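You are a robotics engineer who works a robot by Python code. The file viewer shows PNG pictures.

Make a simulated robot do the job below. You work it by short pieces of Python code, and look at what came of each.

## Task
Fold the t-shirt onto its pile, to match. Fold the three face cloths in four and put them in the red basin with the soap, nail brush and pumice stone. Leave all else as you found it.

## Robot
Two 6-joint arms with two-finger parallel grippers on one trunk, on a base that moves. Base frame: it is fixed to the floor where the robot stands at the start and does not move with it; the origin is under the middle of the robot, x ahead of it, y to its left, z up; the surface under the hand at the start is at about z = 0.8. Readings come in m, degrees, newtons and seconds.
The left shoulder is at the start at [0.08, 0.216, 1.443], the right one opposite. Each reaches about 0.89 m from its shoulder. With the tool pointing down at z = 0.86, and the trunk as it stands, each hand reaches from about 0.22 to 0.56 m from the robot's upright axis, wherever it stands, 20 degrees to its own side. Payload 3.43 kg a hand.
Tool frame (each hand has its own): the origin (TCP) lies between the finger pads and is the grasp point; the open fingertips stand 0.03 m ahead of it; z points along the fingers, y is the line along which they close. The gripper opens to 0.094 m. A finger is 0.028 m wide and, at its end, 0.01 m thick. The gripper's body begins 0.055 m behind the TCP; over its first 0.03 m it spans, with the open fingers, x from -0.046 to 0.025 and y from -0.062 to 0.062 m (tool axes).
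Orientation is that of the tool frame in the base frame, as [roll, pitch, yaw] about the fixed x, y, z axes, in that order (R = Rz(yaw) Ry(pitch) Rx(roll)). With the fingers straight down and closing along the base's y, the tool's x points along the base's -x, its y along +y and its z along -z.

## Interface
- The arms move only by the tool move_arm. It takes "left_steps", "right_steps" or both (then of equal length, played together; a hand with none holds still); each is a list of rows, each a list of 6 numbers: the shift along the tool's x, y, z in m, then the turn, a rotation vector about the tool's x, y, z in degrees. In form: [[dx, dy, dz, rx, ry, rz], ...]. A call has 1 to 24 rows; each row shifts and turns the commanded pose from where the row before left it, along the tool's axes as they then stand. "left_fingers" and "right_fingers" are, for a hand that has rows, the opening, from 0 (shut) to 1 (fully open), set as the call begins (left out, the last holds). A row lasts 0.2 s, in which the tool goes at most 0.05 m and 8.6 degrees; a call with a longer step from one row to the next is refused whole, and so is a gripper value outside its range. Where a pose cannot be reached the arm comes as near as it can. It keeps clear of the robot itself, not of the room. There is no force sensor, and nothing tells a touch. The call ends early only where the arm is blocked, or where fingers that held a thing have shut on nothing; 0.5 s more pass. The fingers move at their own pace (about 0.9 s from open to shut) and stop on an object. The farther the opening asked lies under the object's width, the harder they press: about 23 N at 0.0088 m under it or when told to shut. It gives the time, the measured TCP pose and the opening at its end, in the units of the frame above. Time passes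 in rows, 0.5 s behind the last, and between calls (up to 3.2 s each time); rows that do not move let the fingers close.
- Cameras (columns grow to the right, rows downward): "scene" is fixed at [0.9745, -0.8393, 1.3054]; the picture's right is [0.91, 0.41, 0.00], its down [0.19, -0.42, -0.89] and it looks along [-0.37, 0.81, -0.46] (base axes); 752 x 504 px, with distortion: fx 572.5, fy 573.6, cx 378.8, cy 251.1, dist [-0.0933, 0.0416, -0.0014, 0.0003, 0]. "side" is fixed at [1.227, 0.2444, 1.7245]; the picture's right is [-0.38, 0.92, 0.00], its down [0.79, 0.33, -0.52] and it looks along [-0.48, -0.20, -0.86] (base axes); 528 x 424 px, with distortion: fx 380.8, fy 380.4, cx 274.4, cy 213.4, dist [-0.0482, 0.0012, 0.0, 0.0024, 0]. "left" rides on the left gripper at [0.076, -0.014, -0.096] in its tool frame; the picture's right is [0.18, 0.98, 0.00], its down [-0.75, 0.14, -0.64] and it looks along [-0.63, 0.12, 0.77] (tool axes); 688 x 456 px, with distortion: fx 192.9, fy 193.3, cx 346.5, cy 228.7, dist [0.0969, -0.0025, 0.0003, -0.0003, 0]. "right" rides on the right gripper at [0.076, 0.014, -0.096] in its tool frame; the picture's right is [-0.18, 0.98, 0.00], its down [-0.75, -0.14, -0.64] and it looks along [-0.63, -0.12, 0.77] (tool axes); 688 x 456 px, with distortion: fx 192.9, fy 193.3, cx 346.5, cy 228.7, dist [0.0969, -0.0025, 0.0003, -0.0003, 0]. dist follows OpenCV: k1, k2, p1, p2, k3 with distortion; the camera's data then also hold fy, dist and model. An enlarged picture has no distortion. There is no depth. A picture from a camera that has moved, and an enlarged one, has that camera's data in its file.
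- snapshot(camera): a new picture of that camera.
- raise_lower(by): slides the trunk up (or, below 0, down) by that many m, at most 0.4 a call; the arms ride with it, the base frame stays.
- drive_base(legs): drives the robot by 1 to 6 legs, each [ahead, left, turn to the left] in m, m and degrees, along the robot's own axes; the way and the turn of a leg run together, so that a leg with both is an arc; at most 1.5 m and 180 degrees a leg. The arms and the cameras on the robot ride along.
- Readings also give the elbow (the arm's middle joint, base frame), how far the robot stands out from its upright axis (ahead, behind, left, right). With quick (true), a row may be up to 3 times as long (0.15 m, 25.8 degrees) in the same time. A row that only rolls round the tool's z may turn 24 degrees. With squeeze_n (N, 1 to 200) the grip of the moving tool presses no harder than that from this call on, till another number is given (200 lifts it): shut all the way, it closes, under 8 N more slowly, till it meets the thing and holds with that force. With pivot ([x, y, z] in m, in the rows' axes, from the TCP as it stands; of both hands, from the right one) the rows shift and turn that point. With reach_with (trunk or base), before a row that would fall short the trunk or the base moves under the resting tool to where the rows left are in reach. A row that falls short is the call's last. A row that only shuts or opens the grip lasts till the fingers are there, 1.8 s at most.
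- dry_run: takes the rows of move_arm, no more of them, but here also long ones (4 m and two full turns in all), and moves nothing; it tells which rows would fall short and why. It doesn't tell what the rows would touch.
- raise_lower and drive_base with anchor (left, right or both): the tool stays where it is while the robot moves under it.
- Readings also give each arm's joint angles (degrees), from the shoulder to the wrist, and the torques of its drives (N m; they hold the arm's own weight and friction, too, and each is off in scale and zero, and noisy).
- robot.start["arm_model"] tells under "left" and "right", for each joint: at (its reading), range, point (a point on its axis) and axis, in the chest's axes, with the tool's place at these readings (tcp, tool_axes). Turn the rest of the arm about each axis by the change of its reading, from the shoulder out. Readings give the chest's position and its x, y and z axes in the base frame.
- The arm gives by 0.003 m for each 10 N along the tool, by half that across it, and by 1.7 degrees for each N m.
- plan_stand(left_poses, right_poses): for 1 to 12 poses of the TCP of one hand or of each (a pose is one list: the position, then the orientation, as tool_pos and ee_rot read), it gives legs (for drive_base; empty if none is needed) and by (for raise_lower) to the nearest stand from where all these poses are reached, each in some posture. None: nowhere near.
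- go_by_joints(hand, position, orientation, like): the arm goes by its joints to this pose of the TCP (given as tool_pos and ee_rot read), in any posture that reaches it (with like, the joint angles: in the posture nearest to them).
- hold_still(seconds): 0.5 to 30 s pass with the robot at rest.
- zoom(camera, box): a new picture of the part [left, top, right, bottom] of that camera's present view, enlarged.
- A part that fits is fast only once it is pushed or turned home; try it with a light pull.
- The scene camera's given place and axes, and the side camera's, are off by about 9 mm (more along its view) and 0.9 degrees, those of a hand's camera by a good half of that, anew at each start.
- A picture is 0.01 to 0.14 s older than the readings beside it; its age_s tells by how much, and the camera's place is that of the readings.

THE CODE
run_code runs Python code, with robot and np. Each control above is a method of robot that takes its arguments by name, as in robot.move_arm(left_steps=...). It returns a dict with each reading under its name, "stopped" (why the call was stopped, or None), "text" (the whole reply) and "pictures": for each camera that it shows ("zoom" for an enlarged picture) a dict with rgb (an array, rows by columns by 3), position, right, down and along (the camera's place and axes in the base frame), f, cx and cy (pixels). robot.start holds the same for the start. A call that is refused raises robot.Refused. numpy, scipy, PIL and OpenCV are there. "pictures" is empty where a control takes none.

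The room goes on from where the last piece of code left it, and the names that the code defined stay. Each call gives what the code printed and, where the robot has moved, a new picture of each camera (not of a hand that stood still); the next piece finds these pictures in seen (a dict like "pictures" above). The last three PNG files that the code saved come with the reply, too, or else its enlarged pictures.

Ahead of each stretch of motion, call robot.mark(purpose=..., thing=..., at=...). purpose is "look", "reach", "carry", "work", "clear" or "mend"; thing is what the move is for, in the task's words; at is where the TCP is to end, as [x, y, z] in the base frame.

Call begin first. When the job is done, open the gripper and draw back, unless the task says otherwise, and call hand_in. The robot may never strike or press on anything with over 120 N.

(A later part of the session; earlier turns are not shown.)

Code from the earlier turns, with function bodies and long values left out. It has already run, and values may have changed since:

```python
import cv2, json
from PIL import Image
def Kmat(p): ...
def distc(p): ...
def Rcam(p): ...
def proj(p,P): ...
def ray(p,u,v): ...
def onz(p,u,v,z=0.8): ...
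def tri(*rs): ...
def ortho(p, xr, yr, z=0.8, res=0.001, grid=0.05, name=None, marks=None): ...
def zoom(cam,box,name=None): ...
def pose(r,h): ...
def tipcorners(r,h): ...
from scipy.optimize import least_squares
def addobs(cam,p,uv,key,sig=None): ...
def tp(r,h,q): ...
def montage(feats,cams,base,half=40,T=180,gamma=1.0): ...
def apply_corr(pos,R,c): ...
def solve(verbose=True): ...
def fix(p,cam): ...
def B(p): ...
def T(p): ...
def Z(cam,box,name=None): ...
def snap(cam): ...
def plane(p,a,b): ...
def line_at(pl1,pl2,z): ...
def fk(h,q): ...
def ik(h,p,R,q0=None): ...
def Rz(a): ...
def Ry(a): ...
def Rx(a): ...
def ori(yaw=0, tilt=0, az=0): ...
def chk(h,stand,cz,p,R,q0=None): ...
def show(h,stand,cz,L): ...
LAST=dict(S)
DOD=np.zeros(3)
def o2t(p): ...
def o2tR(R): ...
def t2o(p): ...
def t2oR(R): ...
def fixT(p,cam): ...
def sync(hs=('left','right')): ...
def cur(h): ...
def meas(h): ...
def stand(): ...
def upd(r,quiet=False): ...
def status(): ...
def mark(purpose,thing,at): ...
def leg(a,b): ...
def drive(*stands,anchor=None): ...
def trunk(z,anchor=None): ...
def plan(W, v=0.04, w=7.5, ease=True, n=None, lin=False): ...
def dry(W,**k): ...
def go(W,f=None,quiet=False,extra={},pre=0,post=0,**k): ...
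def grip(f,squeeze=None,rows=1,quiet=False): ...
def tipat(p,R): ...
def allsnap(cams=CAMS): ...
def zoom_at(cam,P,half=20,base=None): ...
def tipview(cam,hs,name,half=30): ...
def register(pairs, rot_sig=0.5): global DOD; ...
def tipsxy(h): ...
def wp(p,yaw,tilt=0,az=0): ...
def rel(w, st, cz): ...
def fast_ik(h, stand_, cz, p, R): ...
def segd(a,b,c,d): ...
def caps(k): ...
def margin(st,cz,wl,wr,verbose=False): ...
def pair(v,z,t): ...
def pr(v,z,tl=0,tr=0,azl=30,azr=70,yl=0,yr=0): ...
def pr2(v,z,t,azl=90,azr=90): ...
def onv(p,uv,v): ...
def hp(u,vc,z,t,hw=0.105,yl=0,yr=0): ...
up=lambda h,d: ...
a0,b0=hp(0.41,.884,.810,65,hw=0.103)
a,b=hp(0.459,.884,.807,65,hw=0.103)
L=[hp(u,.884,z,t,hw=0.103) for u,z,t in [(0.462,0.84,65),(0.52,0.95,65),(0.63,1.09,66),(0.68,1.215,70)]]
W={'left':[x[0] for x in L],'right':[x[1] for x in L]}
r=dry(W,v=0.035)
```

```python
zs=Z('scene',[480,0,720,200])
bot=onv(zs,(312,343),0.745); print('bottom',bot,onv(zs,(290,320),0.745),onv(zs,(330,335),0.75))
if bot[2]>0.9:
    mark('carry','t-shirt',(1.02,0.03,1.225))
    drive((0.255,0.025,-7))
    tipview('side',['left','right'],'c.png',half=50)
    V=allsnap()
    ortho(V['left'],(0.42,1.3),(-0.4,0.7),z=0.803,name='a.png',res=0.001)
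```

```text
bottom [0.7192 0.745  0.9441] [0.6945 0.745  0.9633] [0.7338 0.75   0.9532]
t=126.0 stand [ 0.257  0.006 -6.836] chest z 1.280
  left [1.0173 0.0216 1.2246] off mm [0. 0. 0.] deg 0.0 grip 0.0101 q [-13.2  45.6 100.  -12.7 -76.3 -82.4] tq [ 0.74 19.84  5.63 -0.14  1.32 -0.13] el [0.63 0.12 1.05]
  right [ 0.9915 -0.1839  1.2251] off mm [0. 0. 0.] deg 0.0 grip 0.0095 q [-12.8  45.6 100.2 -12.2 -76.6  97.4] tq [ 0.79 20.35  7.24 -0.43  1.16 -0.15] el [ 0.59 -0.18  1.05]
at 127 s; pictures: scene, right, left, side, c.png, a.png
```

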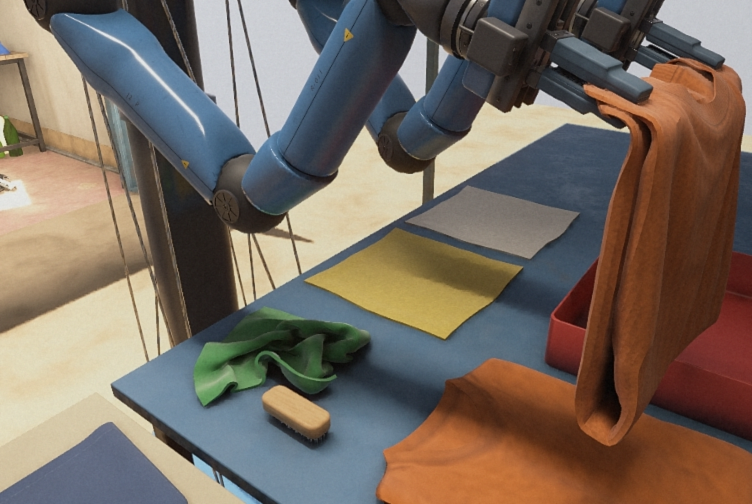

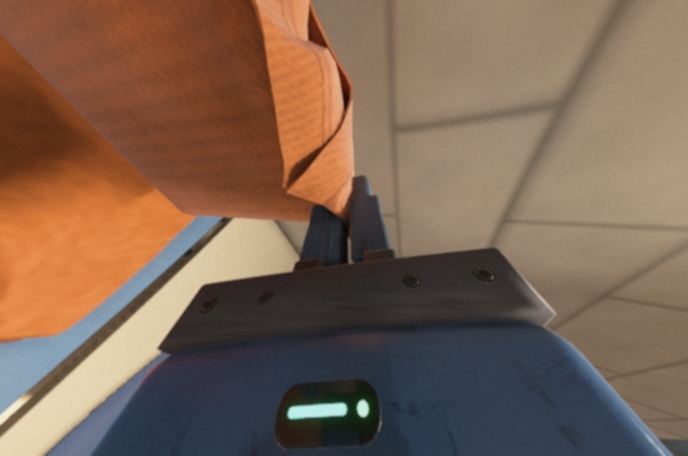

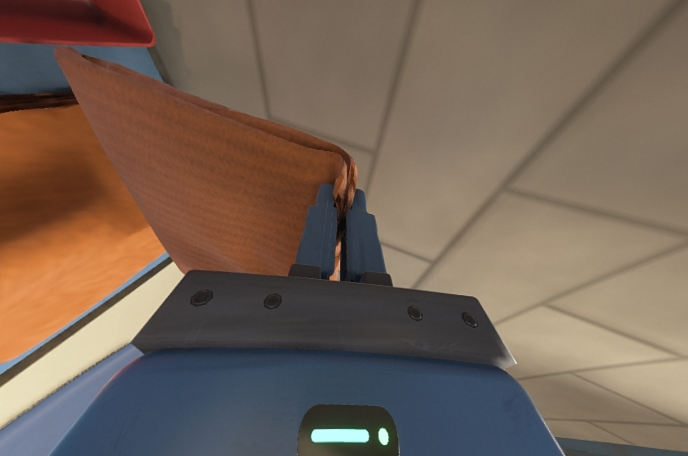

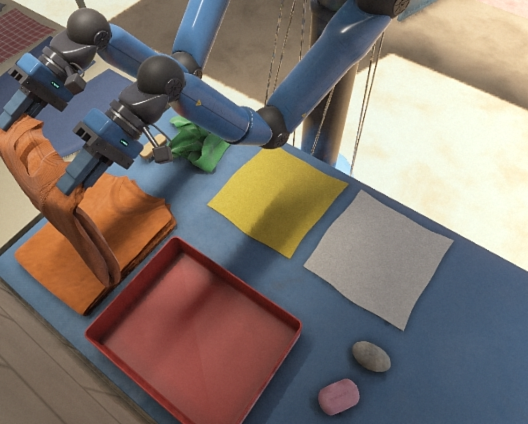

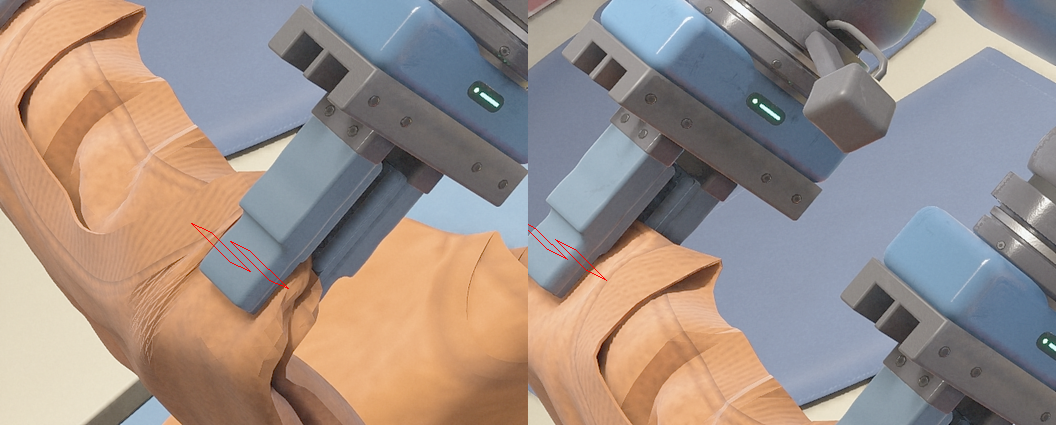

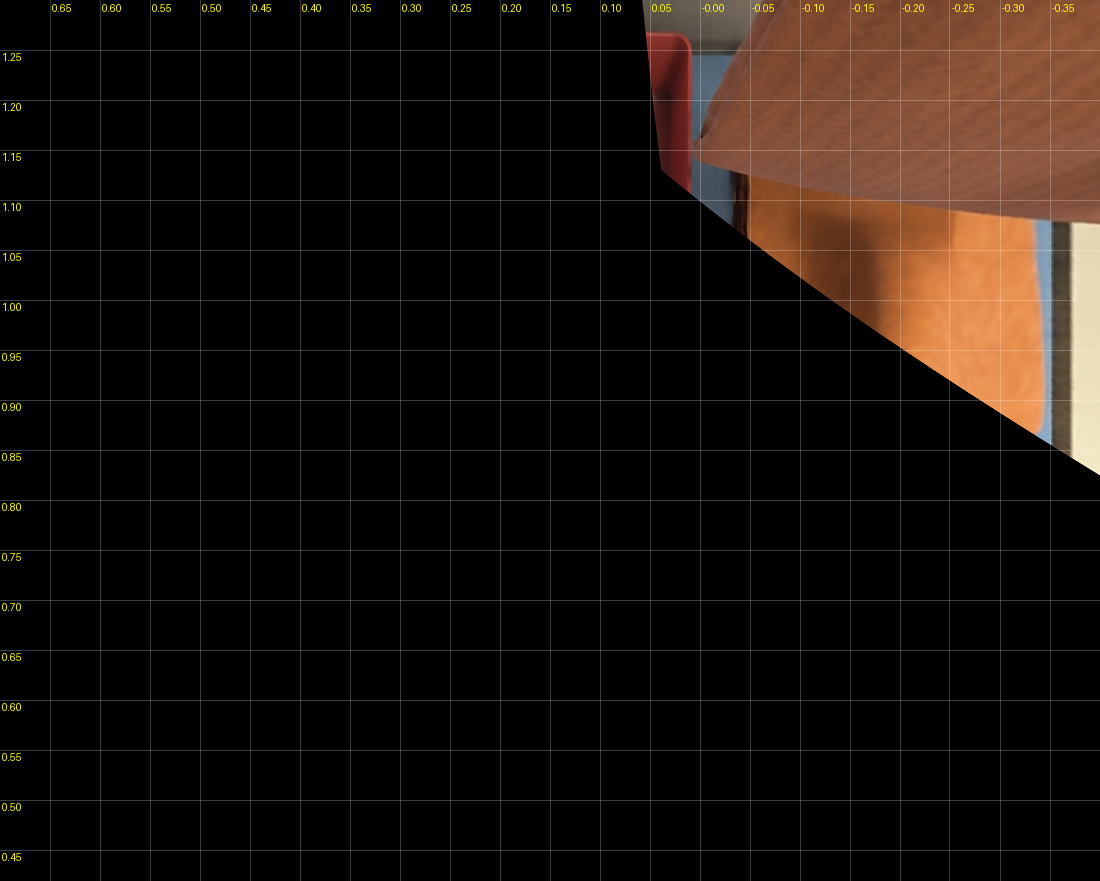

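```python
def tipview(cam,hs,name,half=30):
    V=allsnap([cam]); tl=[]; out={}
    for h in hs:
        p,R=meas(h); z=zoom_at(cam,p+R@[0,0,0.01],half=half,base=V); out[h]=z
        im=(255*(z['rgb']/255.)**0.6).astype(np.uint8)
        for q in tipcorners(LAST,h):
            uv=proj(z,[o2t(x) for x in q]); cv2.polylines(im,[uv.round().astype(np.int32)],True,(255,0,0),1)
        tl.append(im)
    Image.fromarray(np.hstack(tl)).save(name); return out
def regtips(L,rot_sig=0.3):
    global DOD
    pts=[meas(h)[0]+meas(h)[1]@np.array(q) for _,_,h,q in L]; c=np.mean(pts,0); c[2]=0
    rs=[ray(p,*uv) for p,uv,_,_ in L]
    def f(x):
        r=[]
        for P,(o,d) in zip(pts,rs): r+=list(np.cross(Rz(x[2])@(P-c)+c+[x[0],x[1],0]-o,d)/0.0015)
        return np.r_[r,x[2]/rot_sig]
    s=least_squares(f,np.zeros(3)); x=s.x
    t=Rz(x[2])[:2,:2]@(DOD[:2]-c[:2])+c[:2]+x[:2]
    DOD=np.array([t[0],t[1],DOD[2]+x[2]]); print('shift',x,'res mm',(np.linalg.norm(s.fun[:-1].reshape(-1,3),axis=1)*1.5).round(1),'DOD',DOD)
zsd=tipview('side',['left','right'],'c.png',half=50)
zsc=tipview('scene',['left','right'],'b.png',half=50)
print(meas('left')[1])
```

```text
[[ 0.1242  0.3379  0.9329]
 [ 0.9923 -0.0407 -0.1174]
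 [-0.0017  0.9403 -0.3404]]
at 127 s; pictures: c.png, b.png
```

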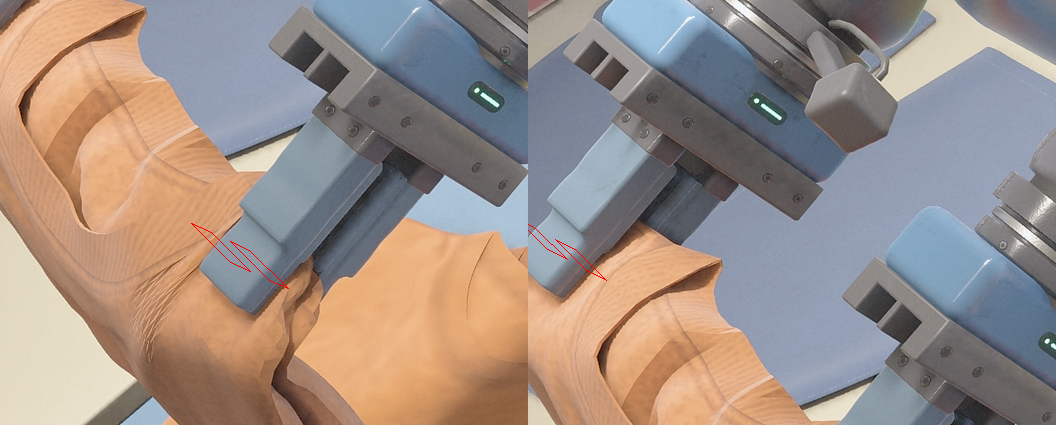

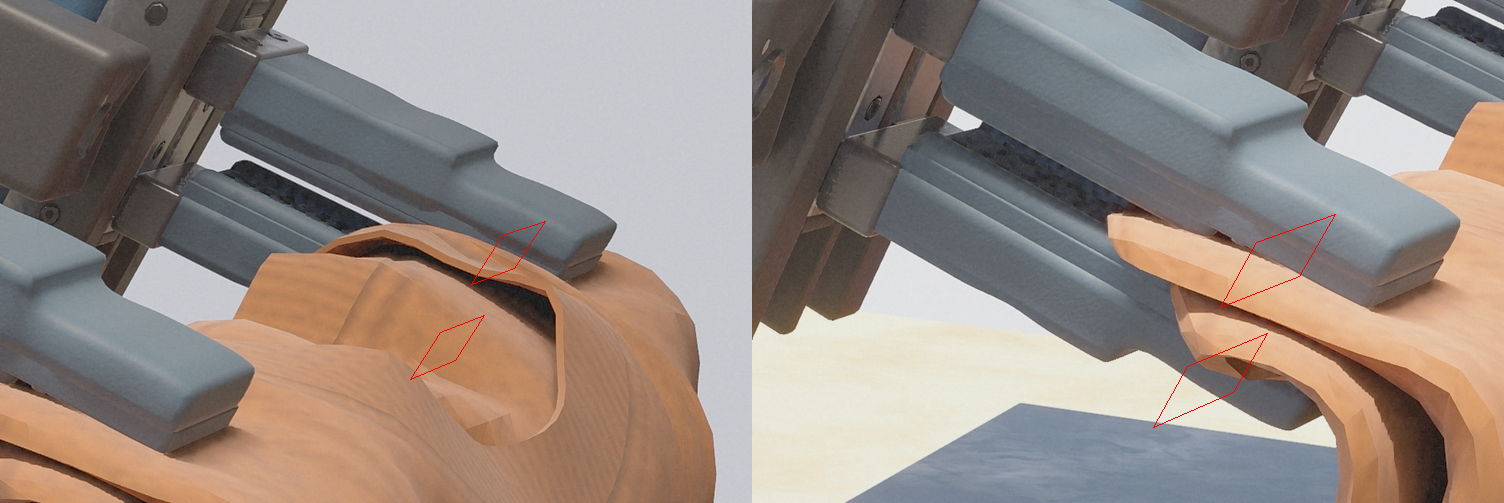

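```python
w=0.005
regtips([(zsc['right'],(618,308),'right',(-.014,w,.03)),(zsc['right'],(686,278),'right',(.014,w,.03)),(zsc['left'],(603,262),'left',(.014,w,.03)),
 (zsd['left'],(250,314),'left',(.014,w,.03)),(zsd['left'],(200,268),'left',(-.014,w+.008,.03)),(zsd['right'],(29,298),'right',(.014,w,.03))])
status()
za=Z('scene',[520,280,752,480],'a.png'); zb=Z('side',[0,130,190,320],'b.png')
V=allsnap()
ortho(V['left'],(0.8,1.35),(-0.45,0.1),z=0.80,name='c.png',res=0.001)
for h in('left','right'): p,R=meas(h); print(h,p+0.03*R[:,2])
```

```text
shift [0.0144 0.0171 0.3737] res mm [1.7 1.7 0.2 1.1 2.1 1.2] DOD [0.0082 0.0073 0.3873]
t=126.0 stand [ 0.271  0.018 -6.463] chest z 1.280
  left [1.031  0.0385 1.2246] off mm [0. 0. 0.] deg 0.0 grip 0.0101 q [-13.2  45.6 100.  -12.7 -76.3 -82.4] tq [ 0.74 19.84  5.63 -0.14  1.32 -0.13] el [0.64 0.13 1.05]
  right [ 1.0066 -0.1671  1.2251] off mm [0. 0. 0.] deg 0.0 grip 0.0095 q [-12.8  45.6 100.2 -12.2 -76.6  97.4] tq [ 0.79 20.35  7.24 -0.43  1.16 -0.15] el [ 0.61 -0.17  1.05]
left [1.059  0.0352 1.2144]
right [ 1.0346 -0.1702  1.2148]
at 127 s; pictures: a.png, b.png, c.png
```

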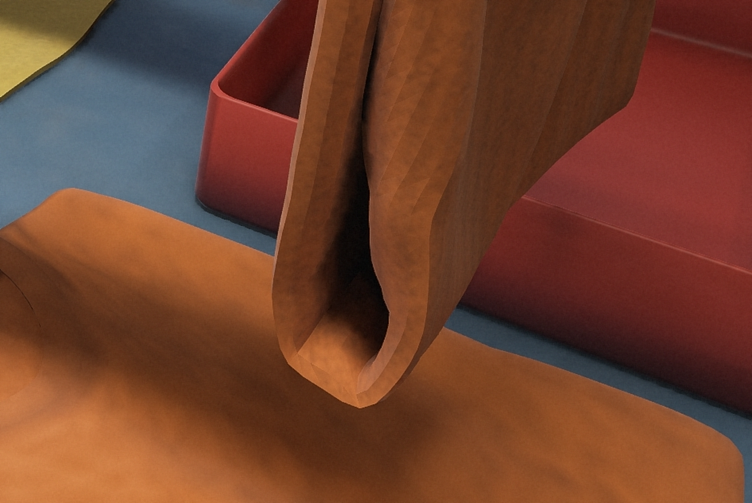

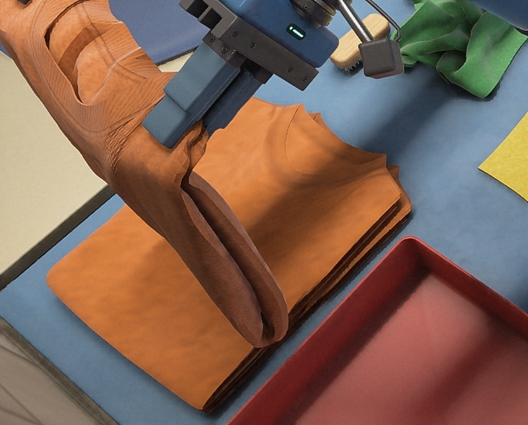

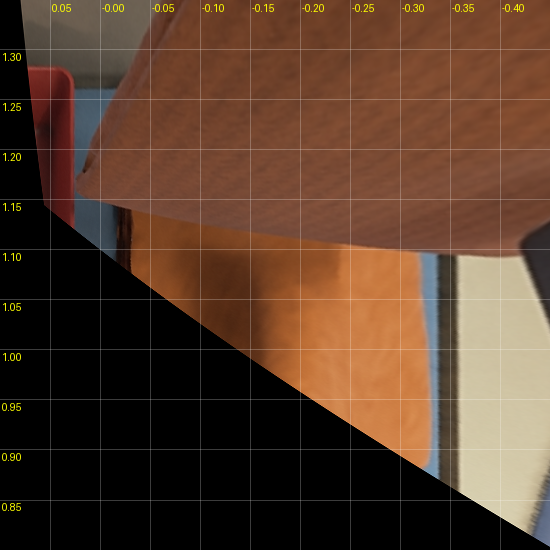

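```python
print('right end',onv(za,(362,407),-0.212),onv(za,(290,360),-0.21),onv(za,(420,340),-0.20))
print('left end',onv(zb,(262,346),0.066), tri(ray(zb,262,346),ray(snap('left'),56,47)))
def hq(u,z,t,vc=-0.160): return hp(u,vc,z,t,hw=0.1034)
L=[hq(1.13,1.17,72,-0.13),hq(1.185,1.115,72),hq(1.17,1.075,70),hq(1.10,1.005,65),hq(1.01,0.925,58),hq(0.922,0.845,55)]
for x in L: margin(stand(),LAST['chest position'][2],*x,True)
r=dry({'left':[x[0] for x in L],'right':[x[1] for x in L]},v=0.03)
```

```text
right end [ 1.0745 -0.212   0.941 ] [ 1.048  -0.21    0.9461] [ 1.0855 -0.2     0.9685]
left end [1.1166 0.066  0.9698] (array([1.1108, 0.0436, 0.9173]), [0.008443313635312106, 0.008443313635312208])
arms 0.051 {'left': [-19, 52, 74, 59], 'right': [-4, 51, 76, 55]} 0.051
arms 0.051 {'left': [-19, 61, 45, 42], 'right': [-1, 58, 51, 37]} 0.051
arms 0.051 {'left': [-19, 57, 48, 43], 'right': [-1, 53, 55, 38]} 0.051
arms 0.051 {'left': [-22, 42, 66, 52], 'right': [-1, 39, 73, 47]} 0.051
arms 0.051 {'left': [-26, 29, 80, 60], 'right': [0, 24, 88, 55]} 0.051
lbody 0.047 {'left': [-32, 16, 88, 60], 'right': [2, 9, 97, 52]} 0.051
21 rows: every row is in reach
at 127 s; pictures: scene, side
```

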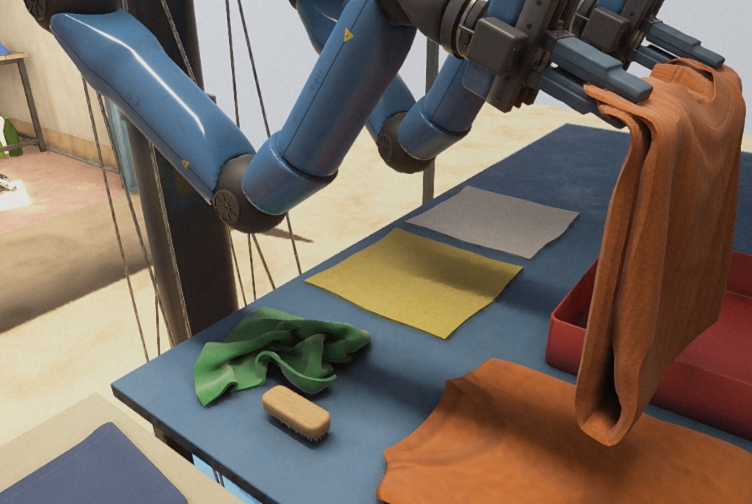

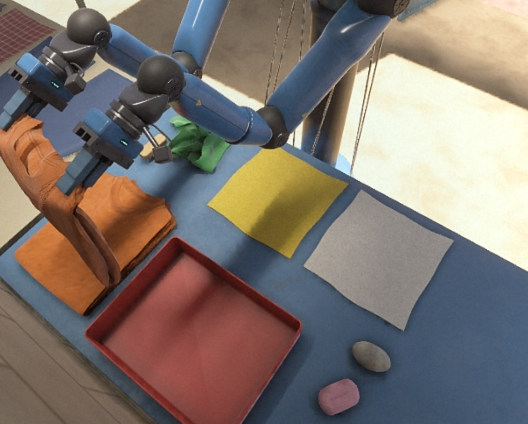

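```python
L=[hq(1.12,1.19,72,-0.13),hq(1.178,1.135,72),hq(1.183,1.108,72)]
mark('carry','t-shirt',hq(0.916,0.845,55)[0][0])
go({'left':[x[0] for x in L],'right':[x[1] for x in L]},v=0.025,quiet=True,post=2)
L=[hq(1.172,1.085,71),hq(1.135,1.045,68)]
go({'left':[x[0] for x in L],'right':[x[1] for x in L]},v=0.02)
zb=Z('side',[0,130,190,330],'b.png')
V=allsnap()
ortho(V['left'],(0.8,1.35),(-0.45,0.1),z=0.825,name='c.png',res=0.001)
```

```text
t=131.5 stand [ 0.271  0.018 -6.463] chest z 1.280
  left [ 1.1083 -0.0575  1.0561] off mm [ 1.1 -0.9 -0.1] deg 0.2 grip 0.0101 q [-21.   49.6  57.9 -35.4 -47.8 -53.4] tq [ 0.63 23.3   7.57 -0.56  0.92 -0.02] el [0.64 0.09 1.07]
  right [ 1.1082 -0.2639  1.0557] off mm [ 1.1 -0.5 -0.5] deg 0.4 grip 0.0095 q [ -0.6  45.9  64.6   8.2 -42.5  81.7] tq [ 0.82 22.65  8.95 -0.05  1.1  -0.21] el [ 0.61 -0.23  1.05]
at 132 s; pictures: scene, right, left, side, b.png, c.png
```

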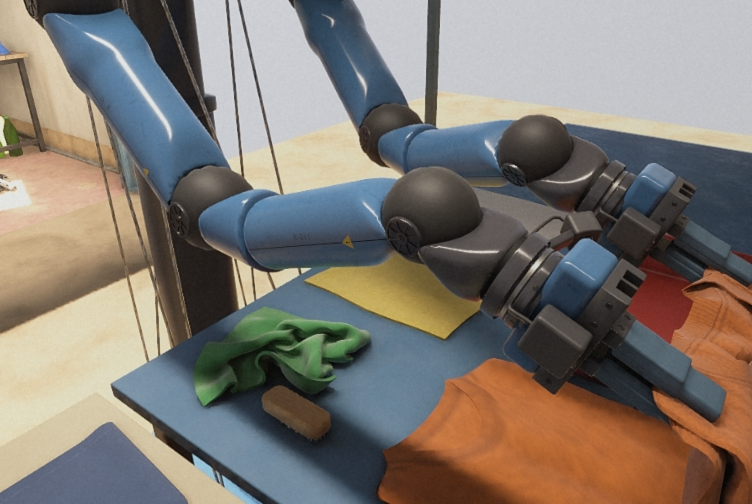

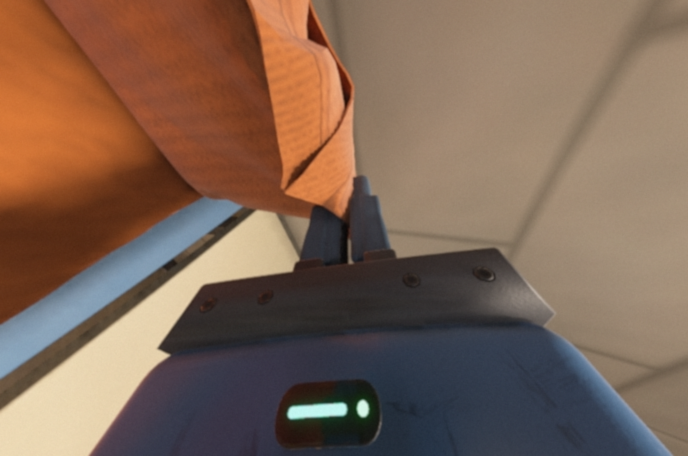

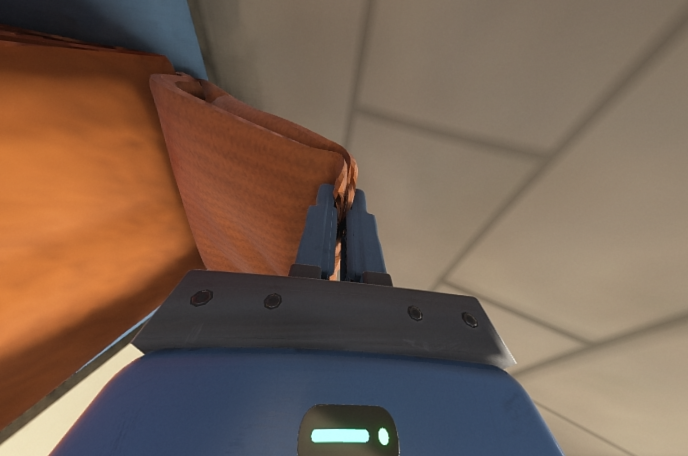

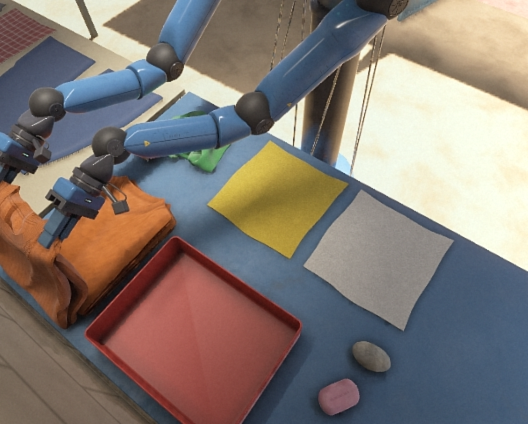

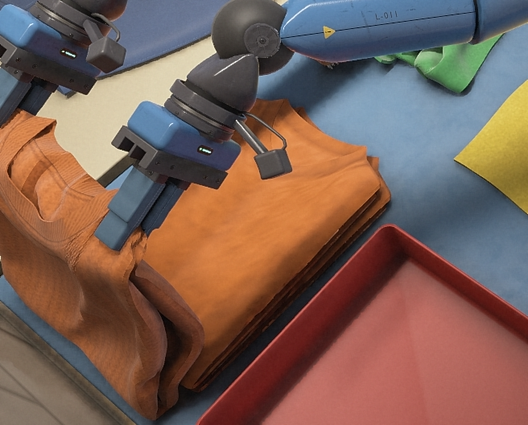

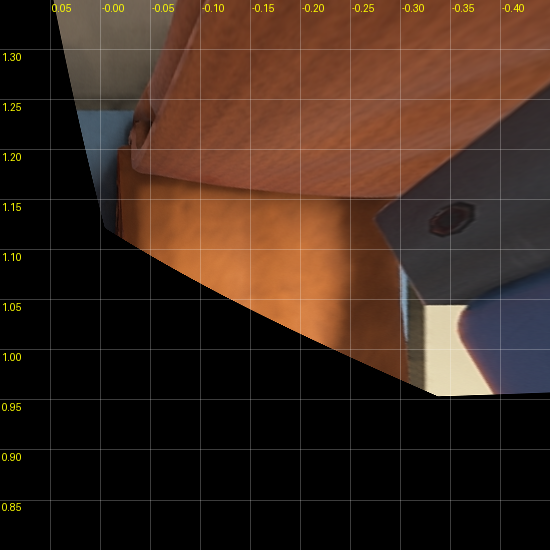

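```python
za=Z('side',[20,250,130,345],'a.png')
print(onz(zb,152,418,0.805),onz(zb,152,418,0.815),onz(zb,192,388,0.81))
Z('left',[120,30,300,170],'b.png');Z('right',[130,120,330,260],'c.png')
```

```text
[ 1.2477 -0.0399  0.805 ] [ 1.2464 -0.0339  0.815 ] [ 1.1986 -0.0268  0.81  ]
at 133 s; pictures: a.png, b.png, c.png
```

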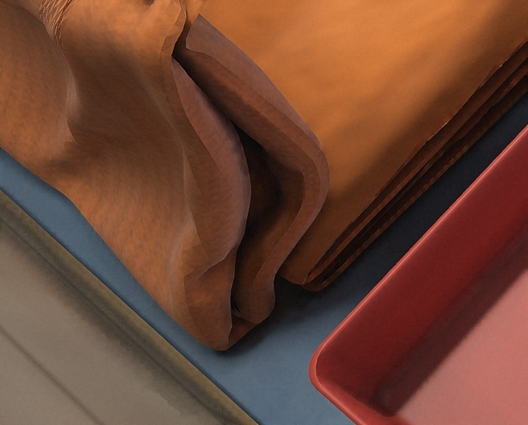

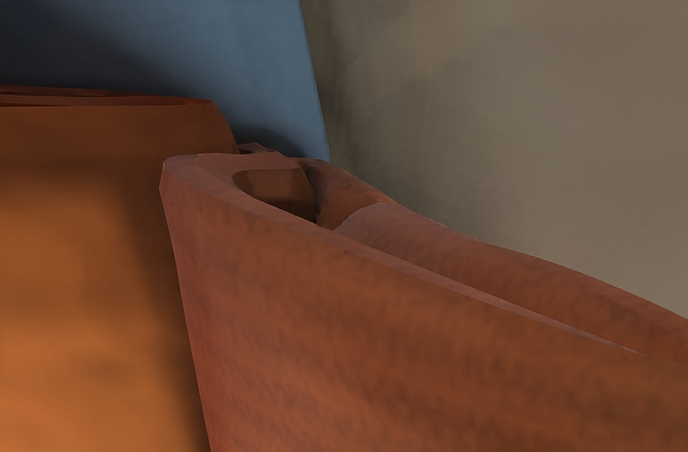

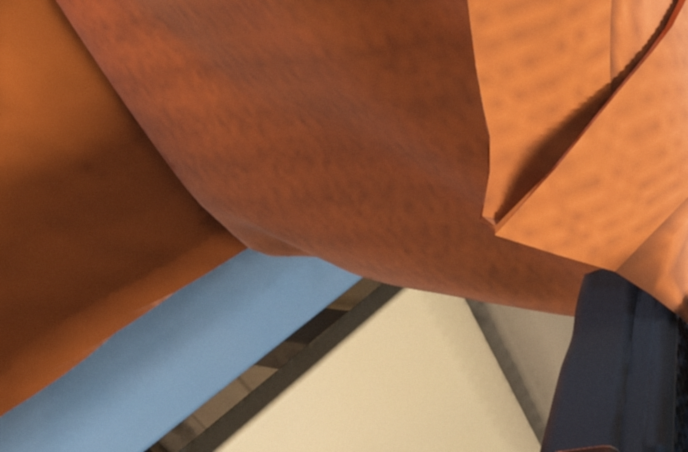

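```python
L=[hq(1.095,1.05,66),hq(1.05,1.04,63)]
go({'left':[x[0] for x in L],'right':[x[1] for x in L]},v=0.02)
za=Z('side',[0,220,140,345],'a.png')
ortho(za,(1.0,1.3),(-0.35,0.05),z=0.83,name='b.png',res=0.0006)
```

```text
t=134.3 stand [ 0.271  0.018 -6.463] chest z 1.280
  left [ 1.0243 -0.0568  1.0533] off mm [ 1.  -0.2 -0.3] deg 0.3 grip 0.0101 q [-24.7  38.2  81.9 -31.  -64.3 -59.9] tq [ 0.62 19.84  7.54 -0.62  0.96  0.03] el [0.59 0.1  1.02]
  right [ 1.0243 -0.2641  1.053 ] off mm [ 1.1 -0.7 -0.6] deg 0.1 grip 0.0095 q [  0.4  34.4  89.    7.2 -60.6  83.3] tq [ 1.02 18.88  9.14 -0.07  1.04 -0.17] el [ 0.56 -0.23  1.  ]
at 135 s; pictures: scene, right, left, side, a.png, b.png
```

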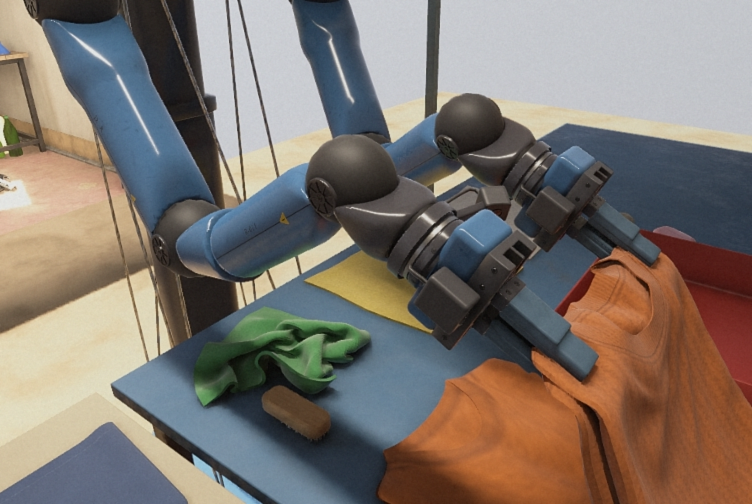

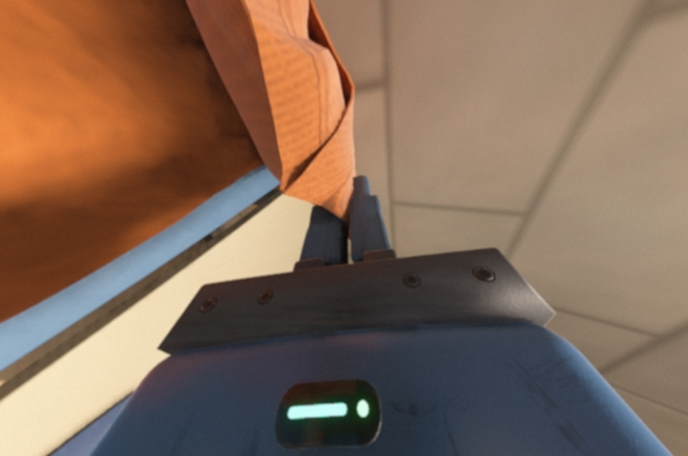

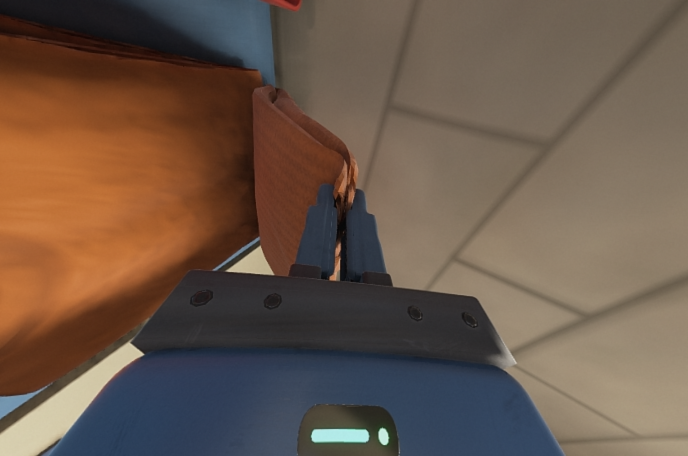

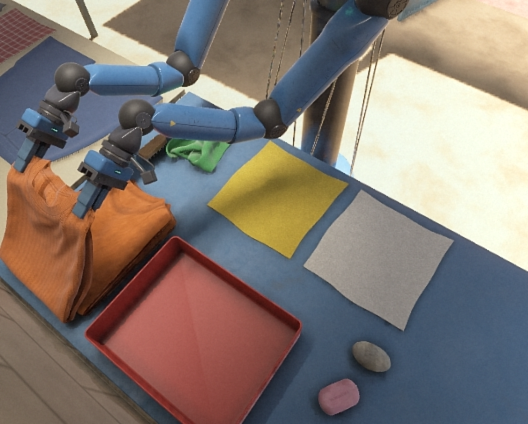

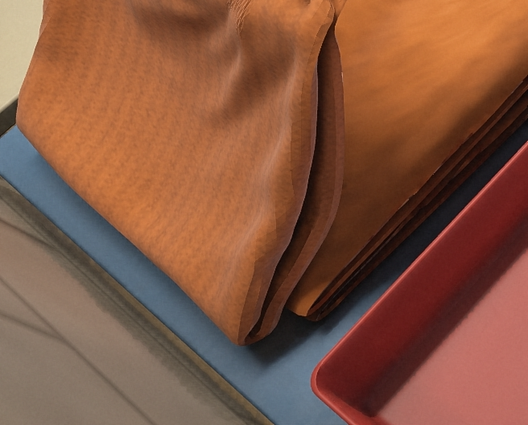

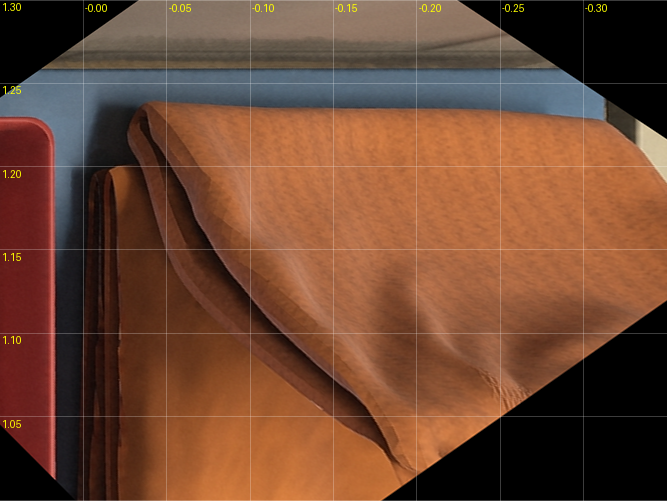

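```python
L=[hq(1.012,1.028,61,-0.152),hq(0.975,0.975,59,-0.152),hq(0.945,0.915,57,-0.153)]
go({'left':[x[0] for x in L],'right':[x[1] for x in L]},v=0.022)
za=Z('side',[0,150,200,340],'a.png')
ortho(za,(0.8,1.3),(-0.4,0.1),z=0.835,name='b.png',res=0.0006)
Z('scene',[370,300,752,504],'c.png')
```

```text
t=136.9 stand [ 0.271  0.018 -6.463] chest z 1.280
  left [ 0.9205 -0.0501  0.9317] off mm [ 0.7 -0.5  0.4] deg 0.4 grip 0.01 q [-30.1  20.1  92.8 -33.6 -65.9 -52.6] tq [ 0.22 15.26  7.52 -0.47  0.74 -0.01] el [0.5  0.13 0.95]
  right [ 0.9208 -0.2566  0.9307] off mm [ 1.  -0.2 -0.6] deg 0.3 grip 0.0094 q [  0.9  14.3 101.2   7.5 -58.7  81.8] tq [ 0.37 13.98  8.96 -0.09  0.82 -0.16] el [ 0.45 -0.22  0.94]
at 137 s; pictures: scene, right, left, side, a.png, b.png, c.png
```

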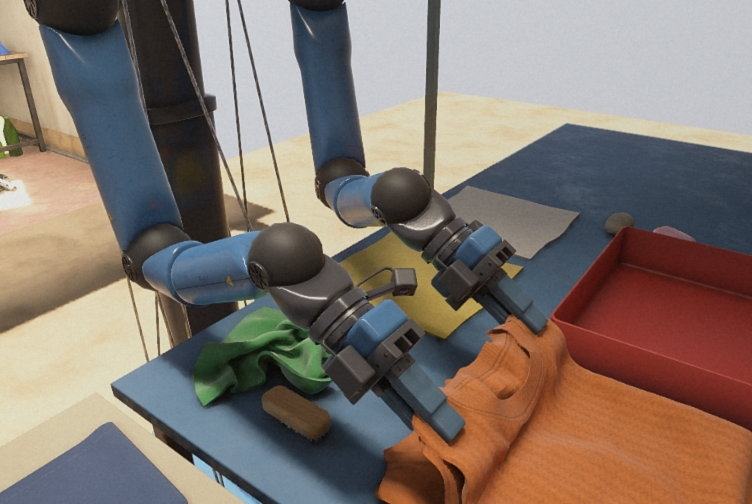

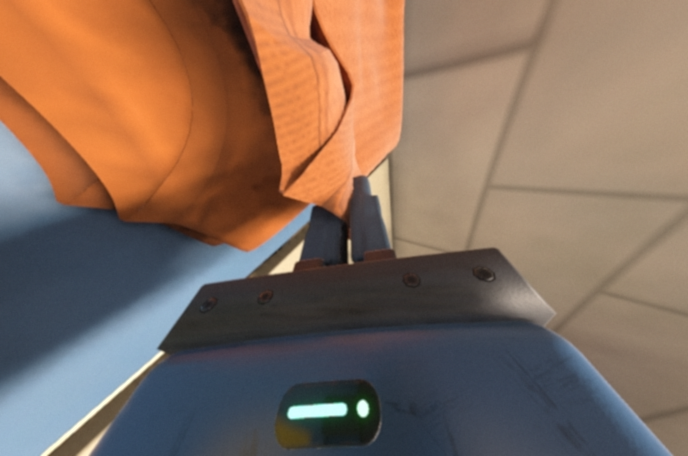

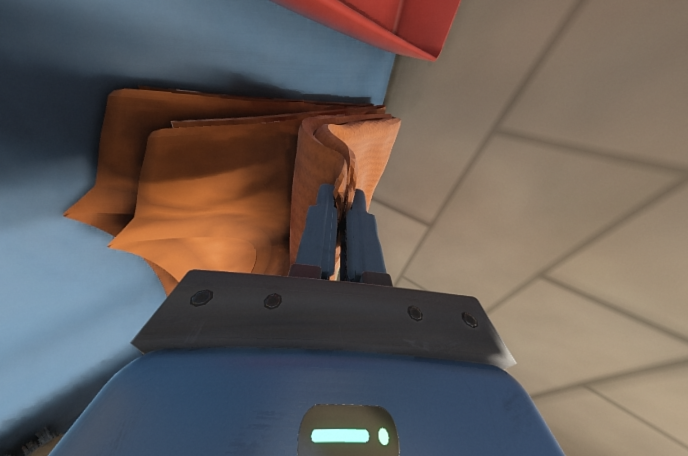

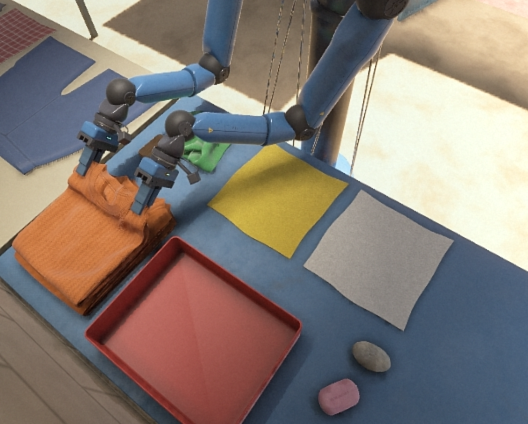

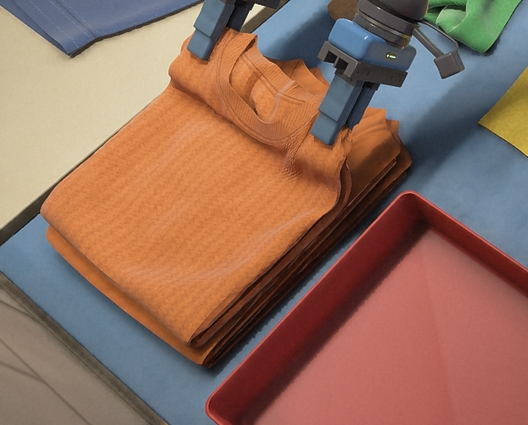

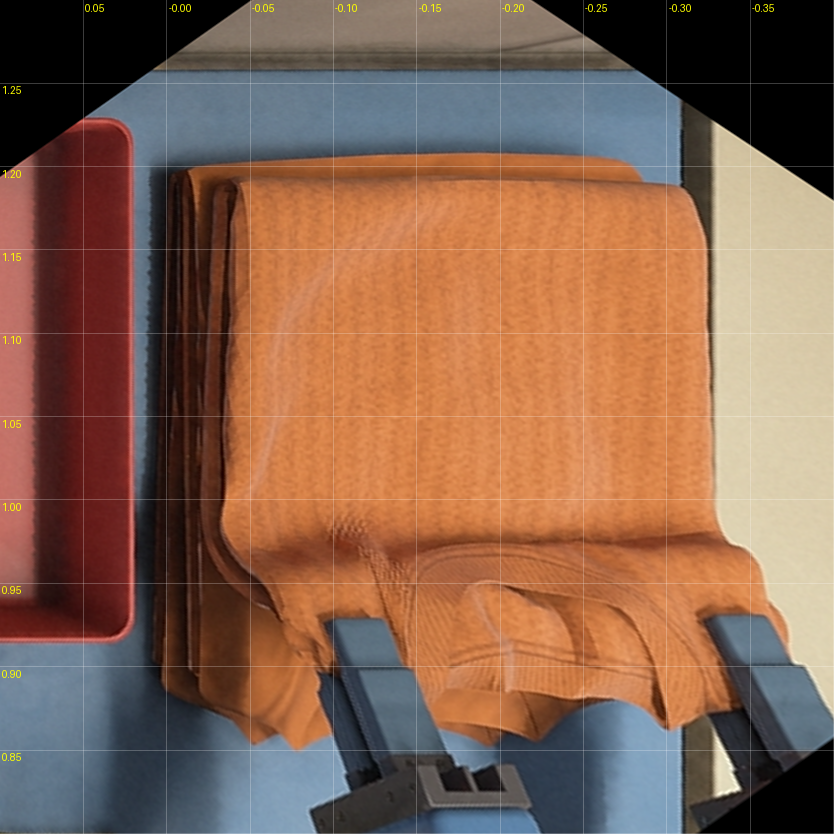

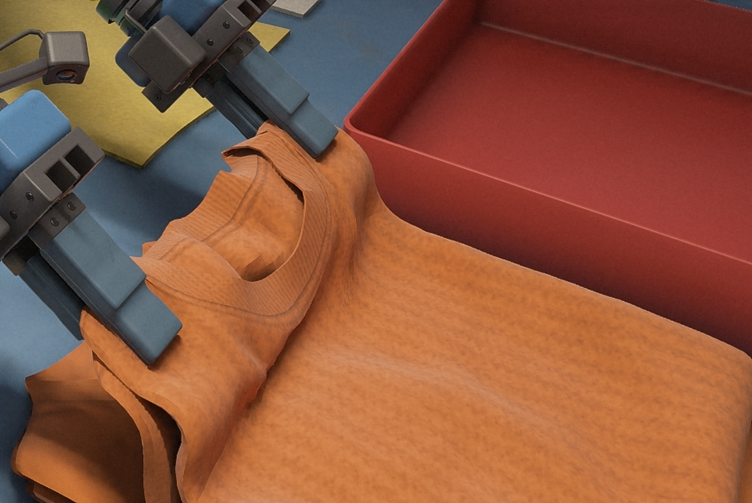

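```python
L=[hq(0.918,0.875,56,-0.156),hq(0.898,0.846,56,-0.158)]
go({'left':[x[0] for x in L],'right':[x[1] for x in L]},v=0.02,quiet=True)
mark('clear','t-shirt',hq(0.82,0.89,52,-0.158)[0][0])
grip({'left':0.028,'right':0.028},quiet=True)
L=[hq(0.87,0.849,56,-0.158),hq(0.838,0.856,55,-0.158),hq(0.815,0.90,48,-0.158)]
W={'left':[x[0] for x in L],'right':[x[1] for x in L]}
for x in L: margin(stand(),LAST['chest position'][2],*x,True)
r=dry(W,v=0.025)
if 'every row' in r['text']: go(W,v=0.025)
za=Z('side',[0,150,200,340],'a.png')
ortho(za,(0.8,1.3),(-0.4,0.1),z=0.84,name='b.png',res=0.0006)
Z('scene',[370,300,752,504],'c.png')
```

```text
lbody 0.028 {'left': [-36, 9, 97, 64], 'right': [3, 0, 107, 52]} 0.051
lbody 0.022 {'left': [-39, 6, 103, 69], 'right': [3, -4, 114, 56]} 0.051
lbody 0.022 {'left': [-40, 9, 112, 84], 'right': [4, -1, 123, 75]} 0.051
6 rows: every row is in reach
t=142.6 stand [ 0.271  0.018 -6.463] chest z 1.280
  left [ 0.7935 -0.0547  0.9195] off mm [ 0.8 -0.1 -0.6] deg 0.3 grip 0.0281 q [-40.    9.3 110.8 -33.  -83.8 -50.8] tq [ 0.82 11.46  6.38 -0.54  0.84  0.03] el [0.44 0.16 0.93]
  right [ 0.7938 -0.2614  0.9186] off mm [ 1.1 -0.  -1.5] deg 0.3 grip 0.0285 q [  4.3  -0.4 122.6   8.5 -74.8  80.6] tq [ 0.6   8.75  8.53  0.1   0.82 -0.29] el [ 0.36 -0.21  0.92]
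at 143 s; pictures: scene, right, left, side, a.png, b.png, c.png
```

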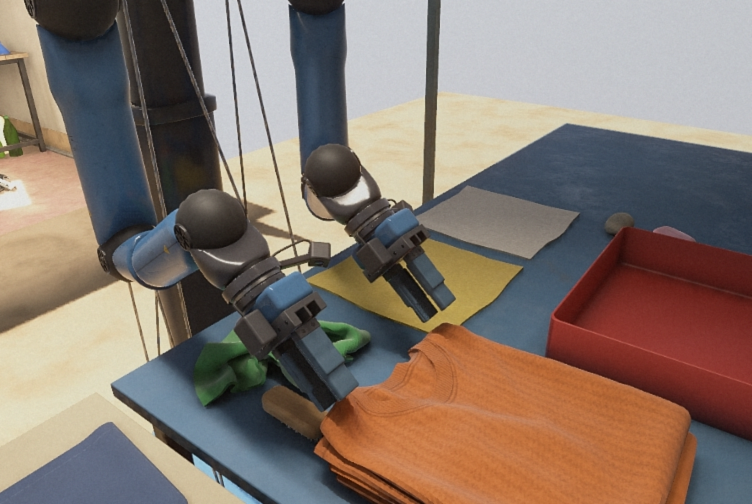

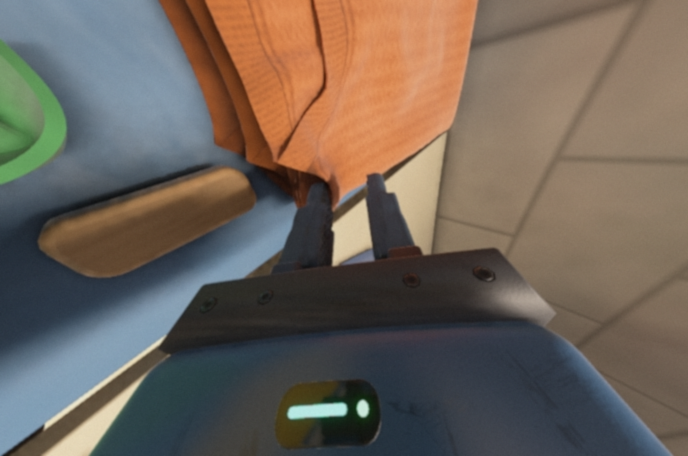

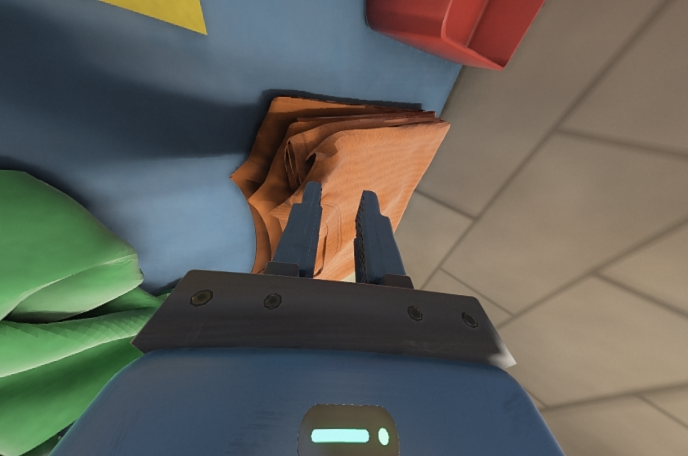

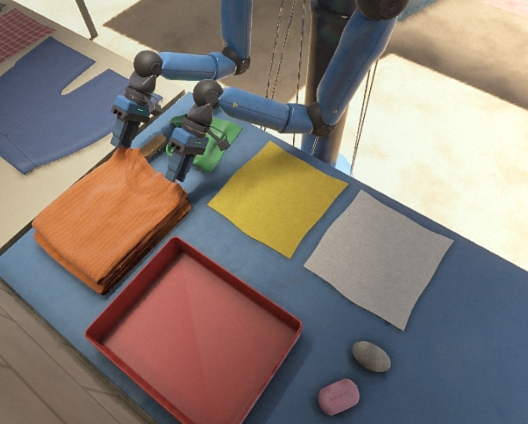

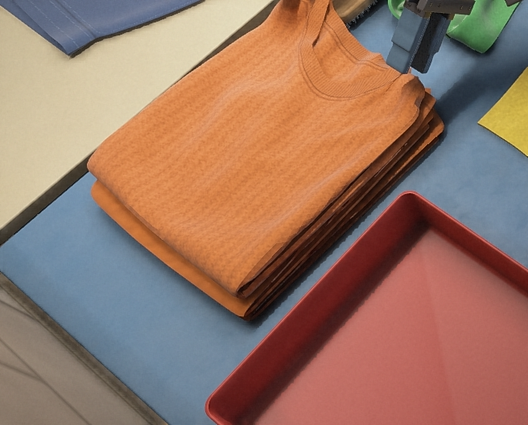

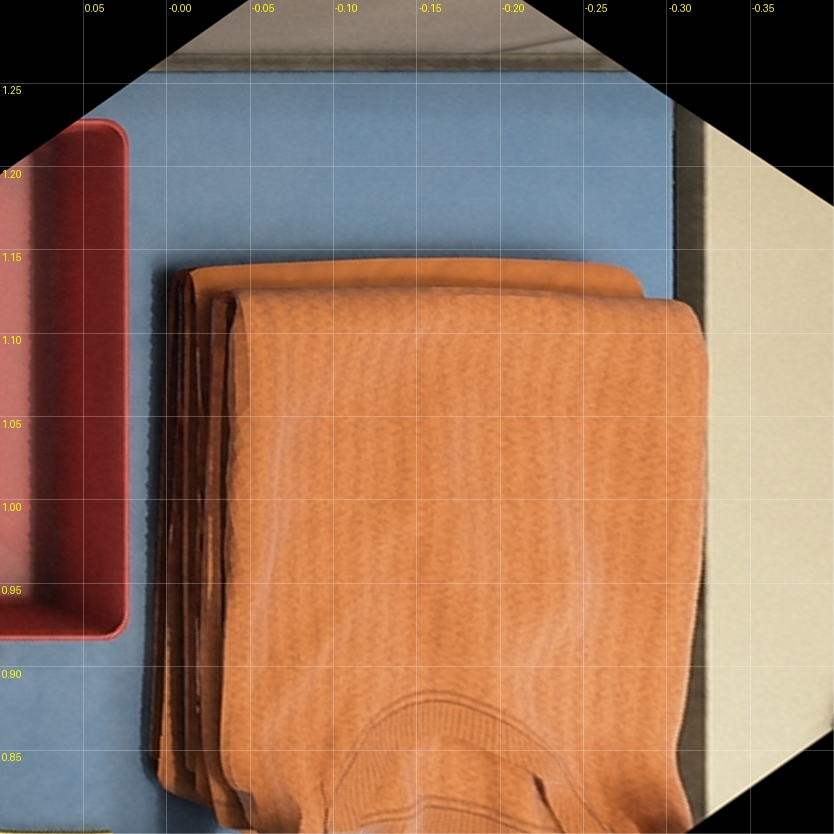

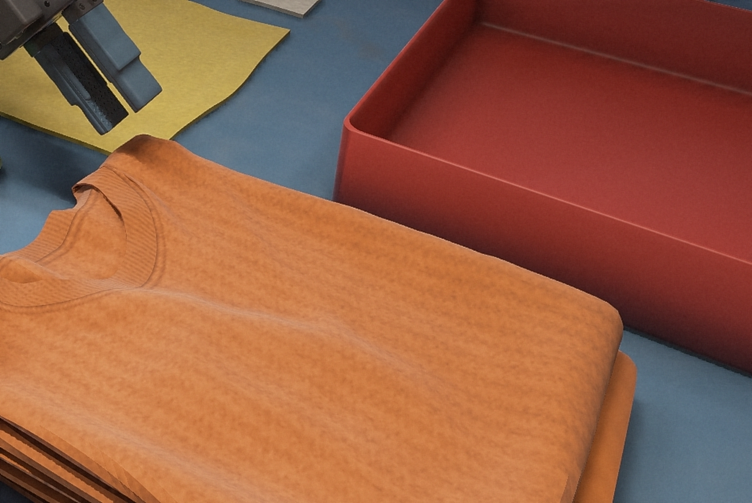

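```python
Z('scene',[280,340,460,470],'a.png');Z('right',[230,110,430,270],'b.png');Z('side',[80,110,210,225],'c.png')
```

```text
at 143 s; pictures: a.png, b.png, c.png
```

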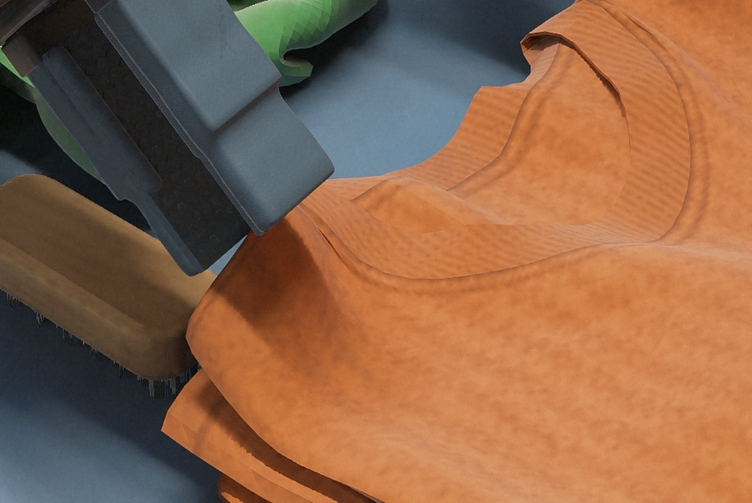

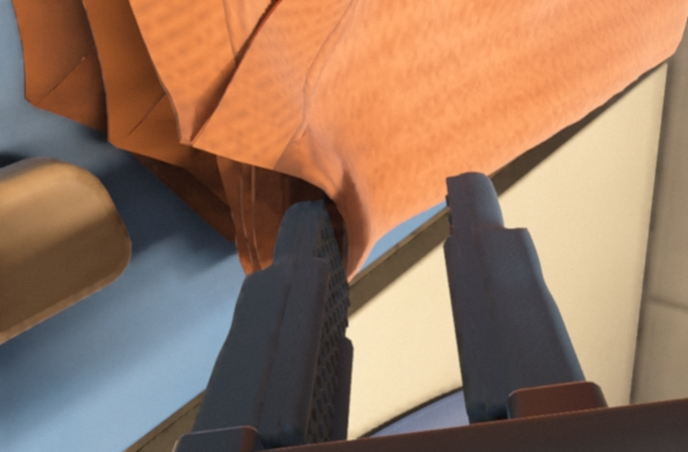

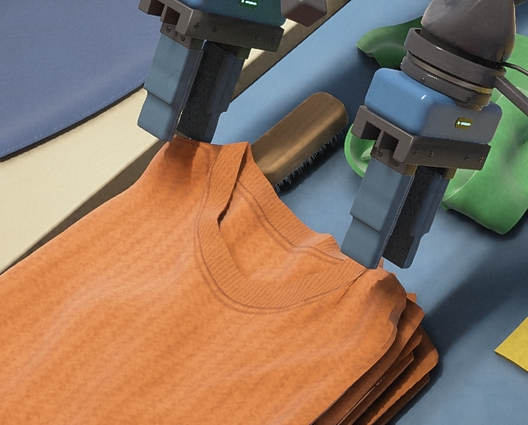

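```python
L=[hq(0.80,0.912,48,-0.158),hq(0.82,0.945,45,-0.158),hq(0.89,0.93,36,-0.158)]
W={'left':[x[0] for x in L],'right':[x[1] for x in L]}
for x in L: margin(stand(),LAST['chest position'][2],*x,True)
r=dry(W,v=0.03)
if 'every row' in r['text']:
    mark('mend','pile',hq(0.95,0.84,30,-0.158)[0][0])
    go(W,v=0.03,f={'left':0.0,'right':0.0})
za=Z('side',[0,130,220,330],'a.png')
Z('scene',[280,290,720,504],'c.png')
Z('left',[150,50,480,280],'b.png')
```

```text
lbody 0.019 {'left': [-41, 8, 115, 87], 'right': [4, -2, 127, 78]} 0.051
lbody 0.03 {'left': [-38, 14, 115, 93], 'right': [3, 6, 127, 88]} 0.051
arms 0.051 {'left': [-30, 25, 100, 94], 'right': [1, 20, 108, 93]} 0.051
6 rows: every row is in reach
t=144.5 stand [ 0.27   0.018 -6.463] chest z 1.280
  left [ 0.8732 -0.0545  0.9532] off mm [ 0.9  0.1 -1.1] deg 0.1 grip 0.0 q [-30.1  25.6  98.9 -20.6 -94.1 -60.4] tq [ 0.88 15.41  6.38 -0.37  0.7   0.03] el [0.53 0.11 0.97]
  right [ 0.8731 -0.2616  0.9534] off mm [ 0.8 -0.2 -0.9] deg 0.2 grip 0.0 q [  1.4  20.2 107.8   4.5 -92.2  83.7] tq [ 0.67 14.06  7.97  0.08  0.65 -0.26] el [ 0.48 -0.22  0.95]
at 145 s; pictures: scene, right, left, side, a.png, c.png, b.png
```

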